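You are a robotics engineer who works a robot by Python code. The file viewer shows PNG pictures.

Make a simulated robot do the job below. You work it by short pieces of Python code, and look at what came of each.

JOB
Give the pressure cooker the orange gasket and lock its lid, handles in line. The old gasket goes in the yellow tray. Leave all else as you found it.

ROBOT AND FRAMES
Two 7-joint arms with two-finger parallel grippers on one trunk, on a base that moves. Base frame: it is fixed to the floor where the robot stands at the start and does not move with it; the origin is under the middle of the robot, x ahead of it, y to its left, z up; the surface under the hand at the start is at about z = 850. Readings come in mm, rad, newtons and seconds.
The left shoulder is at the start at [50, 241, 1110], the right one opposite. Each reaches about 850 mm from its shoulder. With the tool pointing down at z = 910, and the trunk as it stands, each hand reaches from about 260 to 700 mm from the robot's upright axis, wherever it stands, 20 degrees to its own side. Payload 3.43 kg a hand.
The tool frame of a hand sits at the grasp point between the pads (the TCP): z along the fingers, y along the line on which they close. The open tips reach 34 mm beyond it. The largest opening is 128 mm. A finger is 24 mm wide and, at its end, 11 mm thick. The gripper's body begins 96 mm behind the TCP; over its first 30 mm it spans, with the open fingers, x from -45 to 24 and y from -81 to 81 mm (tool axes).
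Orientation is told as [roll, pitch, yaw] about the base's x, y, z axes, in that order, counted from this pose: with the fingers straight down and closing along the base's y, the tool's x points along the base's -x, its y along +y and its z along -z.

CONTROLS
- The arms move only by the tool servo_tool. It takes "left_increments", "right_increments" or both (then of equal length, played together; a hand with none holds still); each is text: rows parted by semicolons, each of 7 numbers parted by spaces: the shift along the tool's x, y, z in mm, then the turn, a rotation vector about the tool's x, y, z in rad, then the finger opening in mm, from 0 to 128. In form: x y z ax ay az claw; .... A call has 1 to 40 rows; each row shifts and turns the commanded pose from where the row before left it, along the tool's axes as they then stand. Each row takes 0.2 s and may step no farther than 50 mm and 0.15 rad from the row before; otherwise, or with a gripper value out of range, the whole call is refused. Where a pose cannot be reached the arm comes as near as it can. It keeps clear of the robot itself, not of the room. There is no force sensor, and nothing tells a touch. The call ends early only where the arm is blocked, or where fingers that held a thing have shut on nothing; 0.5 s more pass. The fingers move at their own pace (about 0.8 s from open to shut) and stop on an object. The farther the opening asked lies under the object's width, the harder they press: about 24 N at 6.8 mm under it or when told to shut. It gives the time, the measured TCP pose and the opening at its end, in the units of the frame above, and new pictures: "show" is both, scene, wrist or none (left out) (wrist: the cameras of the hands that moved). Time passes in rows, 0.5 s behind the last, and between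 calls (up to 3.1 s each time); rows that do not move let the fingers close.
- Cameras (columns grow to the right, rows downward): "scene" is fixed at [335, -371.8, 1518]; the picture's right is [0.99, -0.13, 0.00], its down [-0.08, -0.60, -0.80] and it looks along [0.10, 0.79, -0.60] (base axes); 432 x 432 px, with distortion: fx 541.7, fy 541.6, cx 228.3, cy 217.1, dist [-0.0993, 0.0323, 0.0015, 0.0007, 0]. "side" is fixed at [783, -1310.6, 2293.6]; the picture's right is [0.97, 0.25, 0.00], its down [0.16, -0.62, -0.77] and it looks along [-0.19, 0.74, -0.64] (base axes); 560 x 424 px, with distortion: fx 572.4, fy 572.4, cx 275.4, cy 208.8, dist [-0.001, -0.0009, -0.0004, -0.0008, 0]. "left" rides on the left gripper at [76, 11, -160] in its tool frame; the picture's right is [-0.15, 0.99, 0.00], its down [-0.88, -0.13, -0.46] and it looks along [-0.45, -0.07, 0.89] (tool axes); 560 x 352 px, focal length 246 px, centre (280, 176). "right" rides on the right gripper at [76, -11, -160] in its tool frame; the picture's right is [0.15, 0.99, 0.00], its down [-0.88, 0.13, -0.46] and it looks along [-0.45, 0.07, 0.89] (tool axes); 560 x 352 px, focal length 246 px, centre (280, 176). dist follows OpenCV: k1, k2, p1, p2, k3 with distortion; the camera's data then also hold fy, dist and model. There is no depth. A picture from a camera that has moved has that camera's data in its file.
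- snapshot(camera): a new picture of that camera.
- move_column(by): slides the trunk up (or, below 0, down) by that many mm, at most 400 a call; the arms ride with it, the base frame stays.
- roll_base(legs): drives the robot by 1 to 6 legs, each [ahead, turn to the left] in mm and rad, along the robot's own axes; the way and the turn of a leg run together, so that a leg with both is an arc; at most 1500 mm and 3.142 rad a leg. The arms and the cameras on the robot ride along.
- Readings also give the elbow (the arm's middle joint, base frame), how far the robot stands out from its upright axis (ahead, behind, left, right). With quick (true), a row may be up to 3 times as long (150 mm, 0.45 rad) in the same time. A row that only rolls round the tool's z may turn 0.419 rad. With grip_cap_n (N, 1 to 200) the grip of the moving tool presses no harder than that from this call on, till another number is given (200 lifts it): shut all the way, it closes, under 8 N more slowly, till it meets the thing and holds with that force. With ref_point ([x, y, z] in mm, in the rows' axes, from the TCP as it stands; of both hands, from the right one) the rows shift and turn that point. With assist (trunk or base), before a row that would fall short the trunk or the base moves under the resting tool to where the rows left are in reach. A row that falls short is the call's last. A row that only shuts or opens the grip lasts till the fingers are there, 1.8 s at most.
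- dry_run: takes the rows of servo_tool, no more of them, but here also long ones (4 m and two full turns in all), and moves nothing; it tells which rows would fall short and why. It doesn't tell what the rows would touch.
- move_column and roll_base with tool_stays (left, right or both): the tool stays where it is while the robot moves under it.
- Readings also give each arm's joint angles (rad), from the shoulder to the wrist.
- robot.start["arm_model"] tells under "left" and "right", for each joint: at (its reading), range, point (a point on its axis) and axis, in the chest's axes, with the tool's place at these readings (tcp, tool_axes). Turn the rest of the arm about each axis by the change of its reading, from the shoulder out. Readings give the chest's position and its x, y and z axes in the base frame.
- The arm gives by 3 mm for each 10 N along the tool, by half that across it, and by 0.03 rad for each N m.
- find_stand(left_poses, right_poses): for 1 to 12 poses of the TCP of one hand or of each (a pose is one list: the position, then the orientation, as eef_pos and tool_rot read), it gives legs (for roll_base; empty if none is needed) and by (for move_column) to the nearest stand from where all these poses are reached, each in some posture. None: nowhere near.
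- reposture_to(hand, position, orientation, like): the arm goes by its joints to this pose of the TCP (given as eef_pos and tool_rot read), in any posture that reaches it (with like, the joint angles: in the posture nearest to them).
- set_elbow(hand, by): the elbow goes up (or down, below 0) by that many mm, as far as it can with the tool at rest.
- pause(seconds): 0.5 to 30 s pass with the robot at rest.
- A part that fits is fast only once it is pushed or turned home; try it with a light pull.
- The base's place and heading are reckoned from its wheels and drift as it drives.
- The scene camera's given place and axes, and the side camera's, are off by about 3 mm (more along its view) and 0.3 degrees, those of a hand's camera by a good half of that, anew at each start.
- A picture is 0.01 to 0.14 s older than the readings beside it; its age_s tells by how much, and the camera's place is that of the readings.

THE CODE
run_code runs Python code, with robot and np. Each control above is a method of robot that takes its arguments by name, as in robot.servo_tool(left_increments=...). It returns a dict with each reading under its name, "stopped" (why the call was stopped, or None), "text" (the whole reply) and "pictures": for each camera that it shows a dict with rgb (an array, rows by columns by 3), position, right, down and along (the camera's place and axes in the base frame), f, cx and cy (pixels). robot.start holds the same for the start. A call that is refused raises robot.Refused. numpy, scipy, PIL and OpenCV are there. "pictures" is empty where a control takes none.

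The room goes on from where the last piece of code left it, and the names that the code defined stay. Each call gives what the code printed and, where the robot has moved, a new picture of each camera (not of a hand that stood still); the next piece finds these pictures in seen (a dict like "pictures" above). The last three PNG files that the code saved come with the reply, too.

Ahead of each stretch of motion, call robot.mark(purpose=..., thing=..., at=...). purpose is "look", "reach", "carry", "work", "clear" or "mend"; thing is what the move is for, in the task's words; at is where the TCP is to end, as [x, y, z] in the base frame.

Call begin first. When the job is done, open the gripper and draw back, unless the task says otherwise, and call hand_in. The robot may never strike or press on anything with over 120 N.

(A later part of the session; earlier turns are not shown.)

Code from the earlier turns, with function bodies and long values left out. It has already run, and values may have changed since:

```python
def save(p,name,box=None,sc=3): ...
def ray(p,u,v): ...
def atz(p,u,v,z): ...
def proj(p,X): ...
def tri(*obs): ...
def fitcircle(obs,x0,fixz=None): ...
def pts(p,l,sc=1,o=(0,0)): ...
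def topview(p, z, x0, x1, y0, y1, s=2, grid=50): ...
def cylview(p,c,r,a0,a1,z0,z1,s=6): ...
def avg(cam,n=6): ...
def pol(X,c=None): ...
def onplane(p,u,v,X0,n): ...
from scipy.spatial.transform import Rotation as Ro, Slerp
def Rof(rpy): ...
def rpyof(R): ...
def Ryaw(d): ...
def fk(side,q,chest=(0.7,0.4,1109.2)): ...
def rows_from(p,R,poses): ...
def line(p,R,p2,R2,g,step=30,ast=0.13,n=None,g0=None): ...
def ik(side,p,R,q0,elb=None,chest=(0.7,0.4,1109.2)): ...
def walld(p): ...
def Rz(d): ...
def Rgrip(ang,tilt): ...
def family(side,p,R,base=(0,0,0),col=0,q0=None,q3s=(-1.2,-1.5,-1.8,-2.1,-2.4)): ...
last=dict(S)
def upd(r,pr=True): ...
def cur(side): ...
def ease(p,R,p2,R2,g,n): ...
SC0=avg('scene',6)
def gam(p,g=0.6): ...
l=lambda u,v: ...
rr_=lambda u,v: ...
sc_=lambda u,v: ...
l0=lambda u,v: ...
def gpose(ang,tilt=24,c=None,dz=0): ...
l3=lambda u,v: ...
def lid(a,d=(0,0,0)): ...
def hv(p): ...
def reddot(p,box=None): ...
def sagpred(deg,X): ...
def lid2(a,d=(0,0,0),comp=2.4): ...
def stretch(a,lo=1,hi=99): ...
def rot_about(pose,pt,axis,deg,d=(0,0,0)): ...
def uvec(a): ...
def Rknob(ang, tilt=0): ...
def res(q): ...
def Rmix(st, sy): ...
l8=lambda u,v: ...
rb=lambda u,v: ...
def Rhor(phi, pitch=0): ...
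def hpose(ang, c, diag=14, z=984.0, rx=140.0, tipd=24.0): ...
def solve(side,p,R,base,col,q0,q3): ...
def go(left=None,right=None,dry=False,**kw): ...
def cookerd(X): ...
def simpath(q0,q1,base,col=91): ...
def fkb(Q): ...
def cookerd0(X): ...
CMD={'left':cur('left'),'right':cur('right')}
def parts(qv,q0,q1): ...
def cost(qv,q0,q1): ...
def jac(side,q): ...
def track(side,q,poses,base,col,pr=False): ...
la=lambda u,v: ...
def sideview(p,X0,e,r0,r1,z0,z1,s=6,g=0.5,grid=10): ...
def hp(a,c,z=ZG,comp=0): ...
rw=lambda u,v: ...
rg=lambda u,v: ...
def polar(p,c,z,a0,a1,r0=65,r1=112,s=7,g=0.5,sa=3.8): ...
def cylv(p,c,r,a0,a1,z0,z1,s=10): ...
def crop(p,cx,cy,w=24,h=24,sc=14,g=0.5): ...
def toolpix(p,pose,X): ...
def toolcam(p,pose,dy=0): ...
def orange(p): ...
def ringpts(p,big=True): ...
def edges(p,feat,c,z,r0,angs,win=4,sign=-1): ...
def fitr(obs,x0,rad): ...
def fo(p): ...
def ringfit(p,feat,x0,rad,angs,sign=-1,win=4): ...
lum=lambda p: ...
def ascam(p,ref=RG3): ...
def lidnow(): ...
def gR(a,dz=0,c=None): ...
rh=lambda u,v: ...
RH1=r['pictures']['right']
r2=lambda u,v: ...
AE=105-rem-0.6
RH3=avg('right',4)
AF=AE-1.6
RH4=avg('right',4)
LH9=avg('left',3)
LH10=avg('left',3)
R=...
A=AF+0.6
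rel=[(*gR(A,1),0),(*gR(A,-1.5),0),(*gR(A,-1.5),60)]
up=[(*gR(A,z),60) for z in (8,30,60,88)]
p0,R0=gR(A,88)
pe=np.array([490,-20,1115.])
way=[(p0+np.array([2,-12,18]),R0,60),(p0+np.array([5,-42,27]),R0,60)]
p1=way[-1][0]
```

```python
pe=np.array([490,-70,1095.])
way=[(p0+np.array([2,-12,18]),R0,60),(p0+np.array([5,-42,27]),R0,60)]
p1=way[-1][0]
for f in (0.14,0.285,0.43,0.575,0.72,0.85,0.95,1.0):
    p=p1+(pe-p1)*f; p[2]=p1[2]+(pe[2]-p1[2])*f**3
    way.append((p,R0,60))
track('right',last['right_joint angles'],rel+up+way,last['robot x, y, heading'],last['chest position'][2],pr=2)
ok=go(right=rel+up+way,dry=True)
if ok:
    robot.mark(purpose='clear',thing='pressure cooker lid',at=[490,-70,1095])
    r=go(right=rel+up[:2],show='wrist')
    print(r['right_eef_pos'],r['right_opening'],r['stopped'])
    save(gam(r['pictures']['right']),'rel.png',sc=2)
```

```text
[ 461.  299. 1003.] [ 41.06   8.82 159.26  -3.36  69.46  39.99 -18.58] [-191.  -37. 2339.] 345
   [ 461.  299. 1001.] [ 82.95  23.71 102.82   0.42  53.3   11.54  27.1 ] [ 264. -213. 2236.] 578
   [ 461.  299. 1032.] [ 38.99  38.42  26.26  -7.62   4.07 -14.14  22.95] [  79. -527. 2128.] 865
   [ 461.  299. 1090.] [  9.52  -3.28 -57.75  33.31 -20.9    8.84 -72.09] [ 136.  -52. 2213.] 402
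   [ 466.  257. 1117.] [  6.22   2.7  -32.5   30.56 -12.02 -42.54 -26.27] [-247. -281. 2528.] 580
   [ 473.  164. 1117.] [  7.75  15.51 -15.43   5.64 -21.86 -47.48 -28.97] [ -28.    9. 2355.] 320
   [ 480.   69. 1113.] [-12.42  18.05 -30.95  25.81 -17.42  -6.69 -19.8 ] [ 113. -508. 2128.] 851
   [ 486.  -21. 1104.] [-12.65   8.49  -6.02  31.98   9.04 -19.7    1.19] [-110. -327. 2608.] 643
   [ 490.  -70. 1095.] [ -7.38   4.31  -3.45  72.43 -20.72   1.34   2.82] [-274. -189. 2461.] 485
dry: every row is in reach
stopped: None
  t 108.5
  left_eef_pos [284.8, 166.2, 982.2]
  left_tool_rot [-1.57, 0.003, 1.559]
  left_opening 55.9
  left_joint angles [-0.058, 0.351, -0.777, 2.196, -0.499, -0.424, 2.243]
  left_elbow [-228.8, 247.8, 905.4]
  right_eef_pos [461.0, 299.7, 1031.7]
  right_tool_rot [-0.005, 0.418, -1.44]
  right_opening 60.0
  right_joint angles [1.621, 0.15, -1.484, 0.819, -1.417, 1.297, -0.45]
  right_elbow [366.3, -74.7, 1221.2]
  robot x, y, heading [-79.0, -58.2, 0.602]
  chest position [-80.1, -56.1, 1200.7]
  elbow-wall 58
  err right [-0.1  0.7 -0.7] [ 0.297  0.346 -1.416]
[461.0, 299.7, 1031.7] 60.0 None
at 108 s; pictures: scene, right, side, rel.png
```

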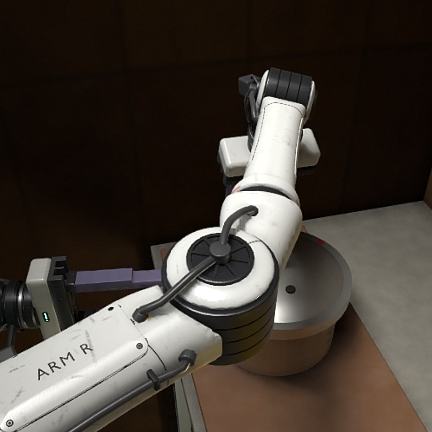

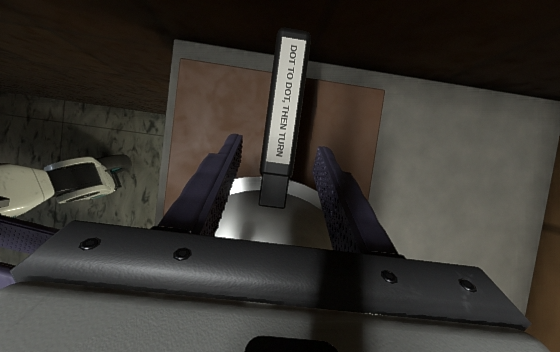

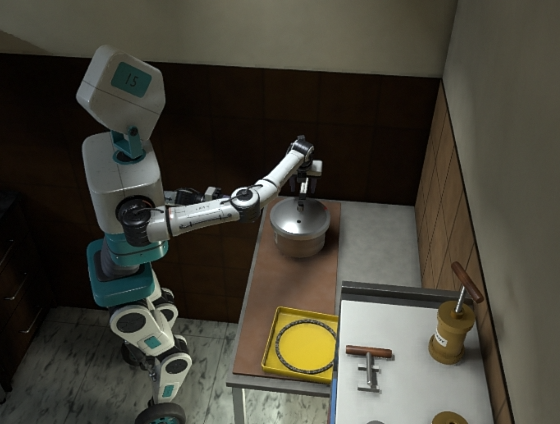

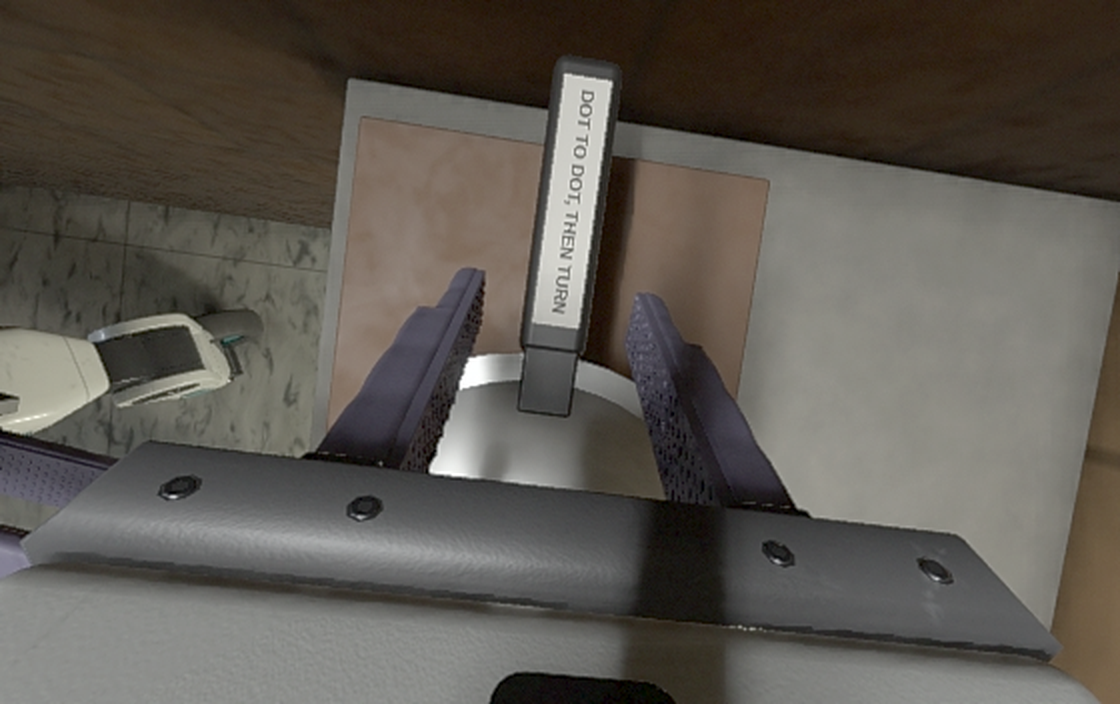

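```python
R0=np.diag([-1.,1,-1])
print(Ro.from_matrix(cur('right')[1]@CMD['right'][1].T).as_rotvec().round(3), CMD['right'][0])
track('right',last['right_joint angles'],up[2:]+way,last['robot x, y, heading'],last['chest position'][2]-1110,pr=2)
print(rows_from(*CMD['right'],up[2:]+way))
go(right=up[2:]+way,dry=True)
```

```text
[-0.001  0.004 -0.003] [ 461.11968424  298.96909665 1032.44138528]
   [ 461.  299. 1062.] [ 1.64 -0.58 -1.36  0.38 -1.25  1.43 -0.76] [ 284. -281. 1186.] 648
   [ 463.  287. 1108.] [-0.99  3.59  4.55 -3.24  2.81  0.7  -5.94] [-136.  -16. 1269.] 332
   [ 469.  211. 1117.] [-21.23  22.26  47.9  -39.62  18.23  18.78 -75.8 ] [-202.  -97. 1358.] 403
   [ 476.  116. 1116.] [-37.3   36.39  29.51 -43.75  22.31 -18.1  -32.53] [  35. -585. 1096.] 918
   [ 483.   22. 1109.] [-13.67  30.55  -3.16 -26.     2.72 -33.6   -1.95] [ 173. -330.  964.] 683
   [ 489.  -54. 1098.] [ -62.18  -71.07  -12.21  -22.56 -113.93  -69.44  -85.86] [ 282. -288. 1158.] 655
   [ 490.  -70. 1095.] [ -37.54  -10.72  -18.49  -23.32  -95.21  -12.44 -121.8 ] [ -72. -600. 1140.] 918
12.202 0.000 -27.406 0.00000 0.00000 0.00000 60.0; 11.389 0.000 -25.579 0.00000 0.00000 0.00000 60.0; -3.788 0.353 -21.390 0.00000 0.00000 0.00000 60.0; -23.864 -1.099 -20.477 0.00000 0.00000 0.00000 60.0; -41.871 -2.900 -18.575 0.00000 0.00000 0.00000 60.0; -43.526 -3.004 -18.878 0.00000 0.00000 0.00000 60.0; -43.855 -3.004 -18.141 0.00000 0.00000 0.00000 60.0; -44.350 -3.004 -17.029 0.00000 0.00000 0.00000 60.0; -45.012 -3.004 -15.542 0.00000 0.00000 0.00000 60.0; -41.055 -2.693 -12.362 0.00000 0.00000 0.00000 60.0; -32.110 -2.072 -8.321 0.00000 0.00000 0.00000 60.0; -16.247 -1.036 -3.730 0.00000 0.00000 0.00000 60.0
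dry: every row is in reach
at 108 s; pictures: scene, side
```

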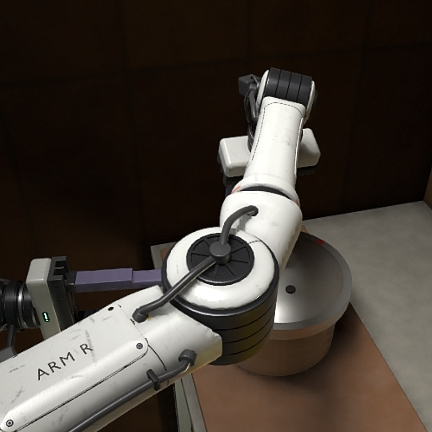

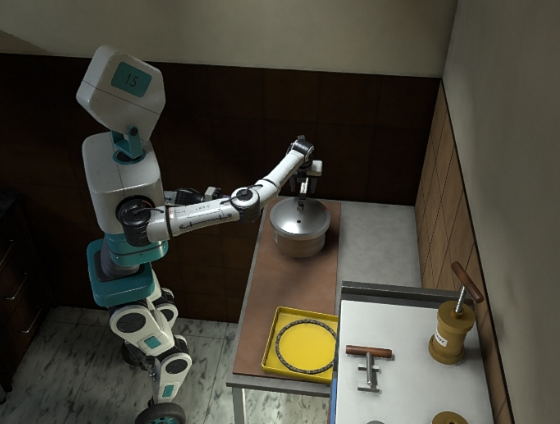

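```python
r=go(right=up[2:]+way)
S1=avg('scene',3)
save(np.hstack([gam(SC0)[150:400,180:370],gam(S1)[150:400,180:370]]),'sc.png',sc=4)
D1=avg('side',3)
save(gam(D1)[140:424,200:520],'sd.png',sc=4)
```

```text
stopped: None
  t 111.2
  left_eef_pos [284.7, 166.2, 982.3]
  left_tool_rot [-1.57, 0.003, 1.559]
  left_opening 55.9
  left_joint angles [-0.058, 0.351, -0.777, 2.196, -0.499, -0.424, 2.243]
  left_elbow [-228.8, 247.8, 905.4]
  right_eef_pos [489.5, -68.3, 1093.7]
  right_tool_rot [-0.003, 0.42, -1.437]
  right_opening 60.0
  right_joint angles [1.646, 1.272, -1.314, 1.733, -1.248, 1.546, -0.59]
  right_elbow [351.8, -404.5, 1216.4]
  robot x, y, heading [-79.0, -58.2, 0.602]
  chest position [-80.3, -56.2, 1200.7]
  elbow-wall 58
  err right [-0.5  1.7 -1.3] [ 0.001  0.003 -0.001]
at 111 s; pictures: scene, right, side, sc.png, sd.png
```

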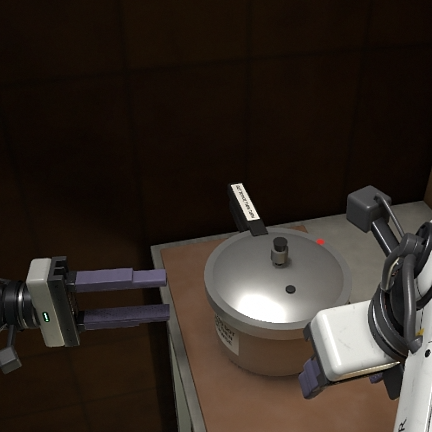

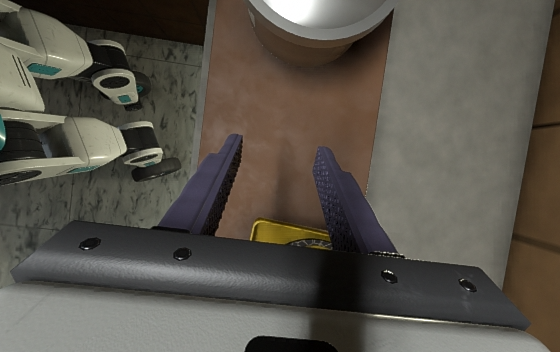

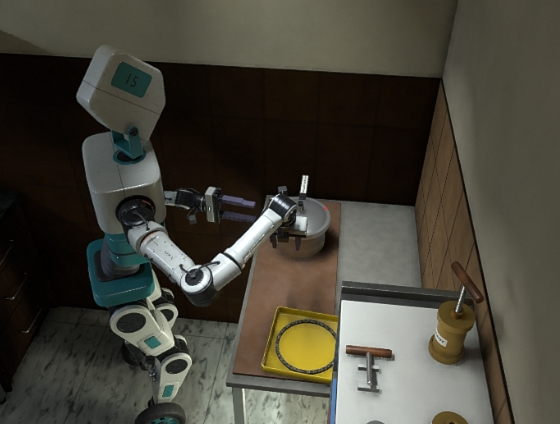

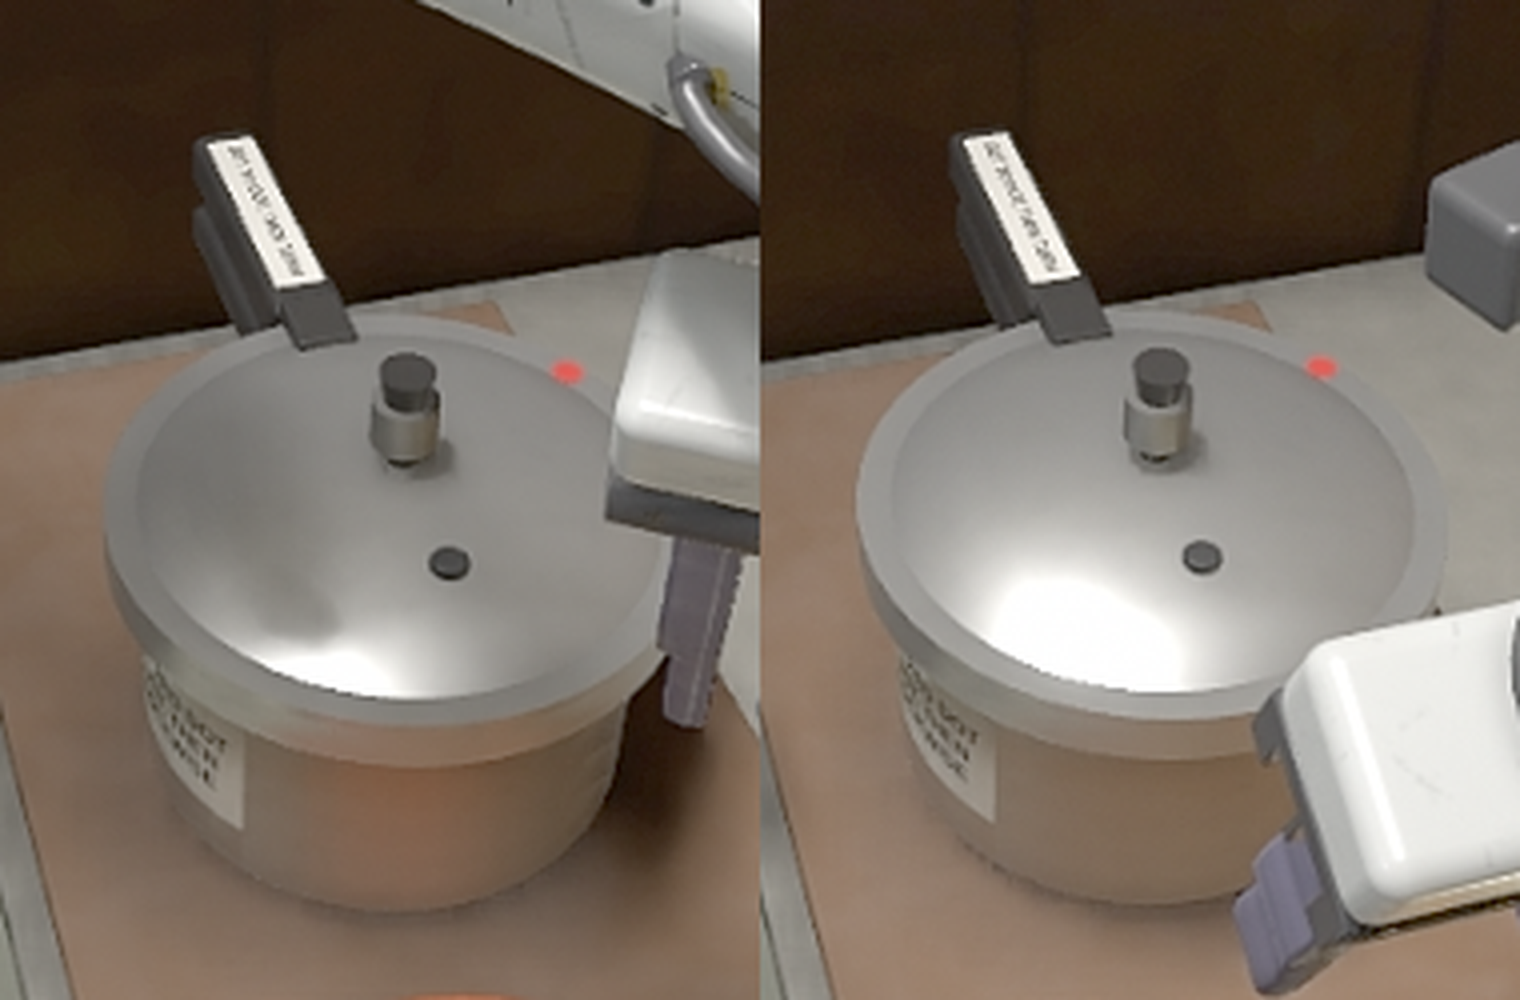

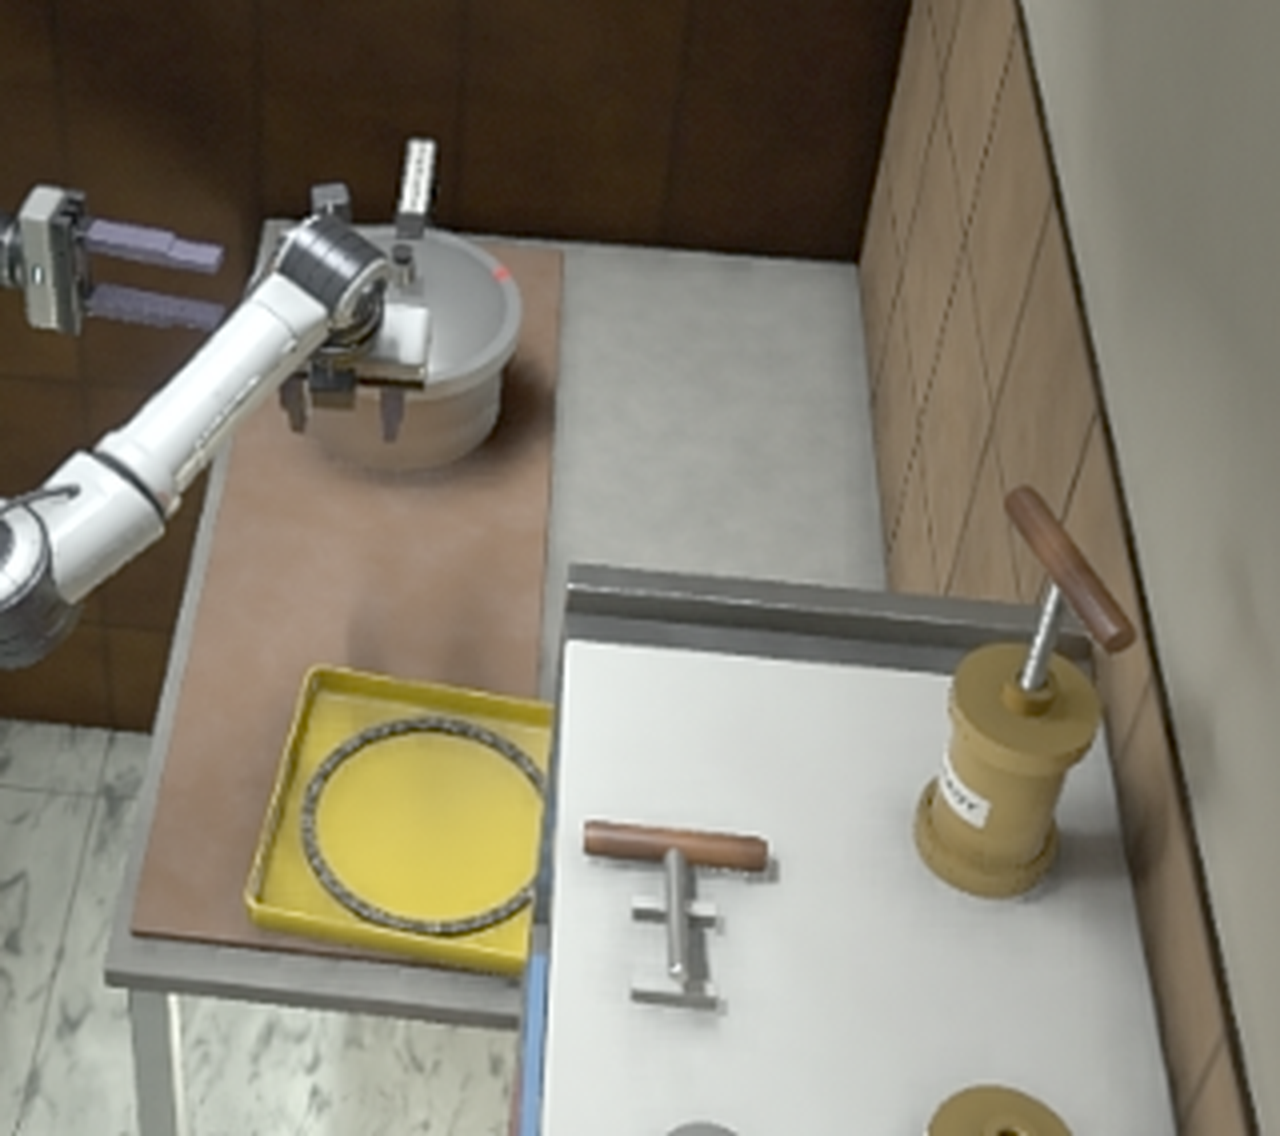

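```python
S1=avg('scene',8)
def br(a): return np.clip(255*(a/255.)**0.75*1.5,0,255).astype(np.uint8)
save(np.hstack([br(gam(SC0)[175:280,220:300]),br(gam(S1)[175:280,220:300])]),'sc.png',sc=9)
L=avg('left',3); save(gam(L),'l.png',sc=2)
```

```text
at 111 s; pictures: sc.png, l.png
```

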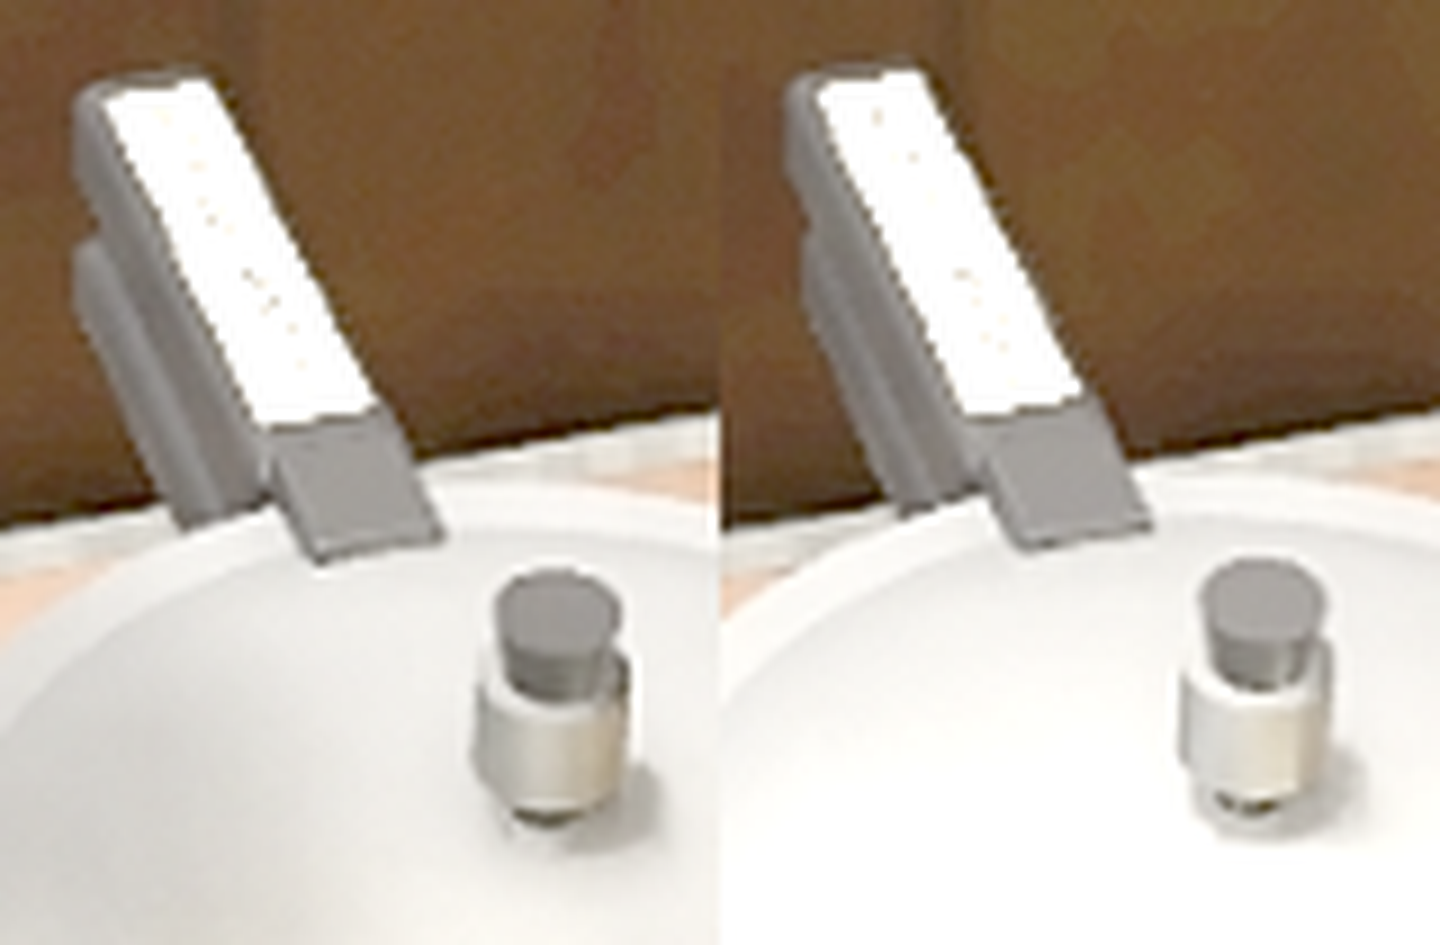

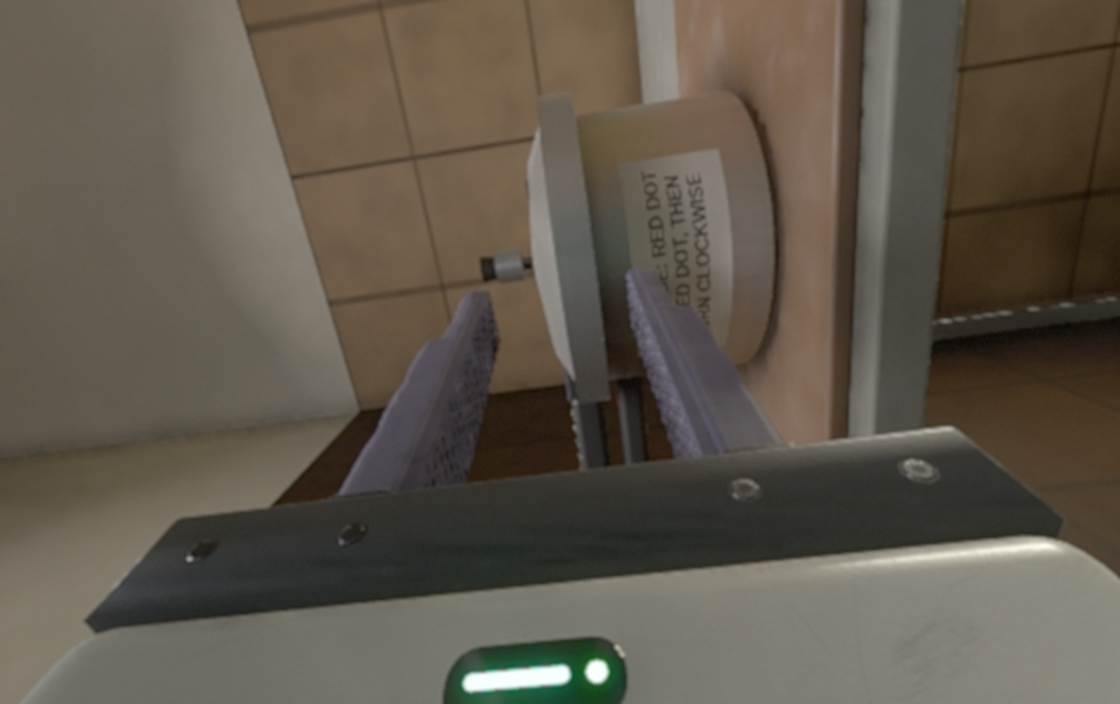

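Request:
hand_in()

```text
Handed in.
```

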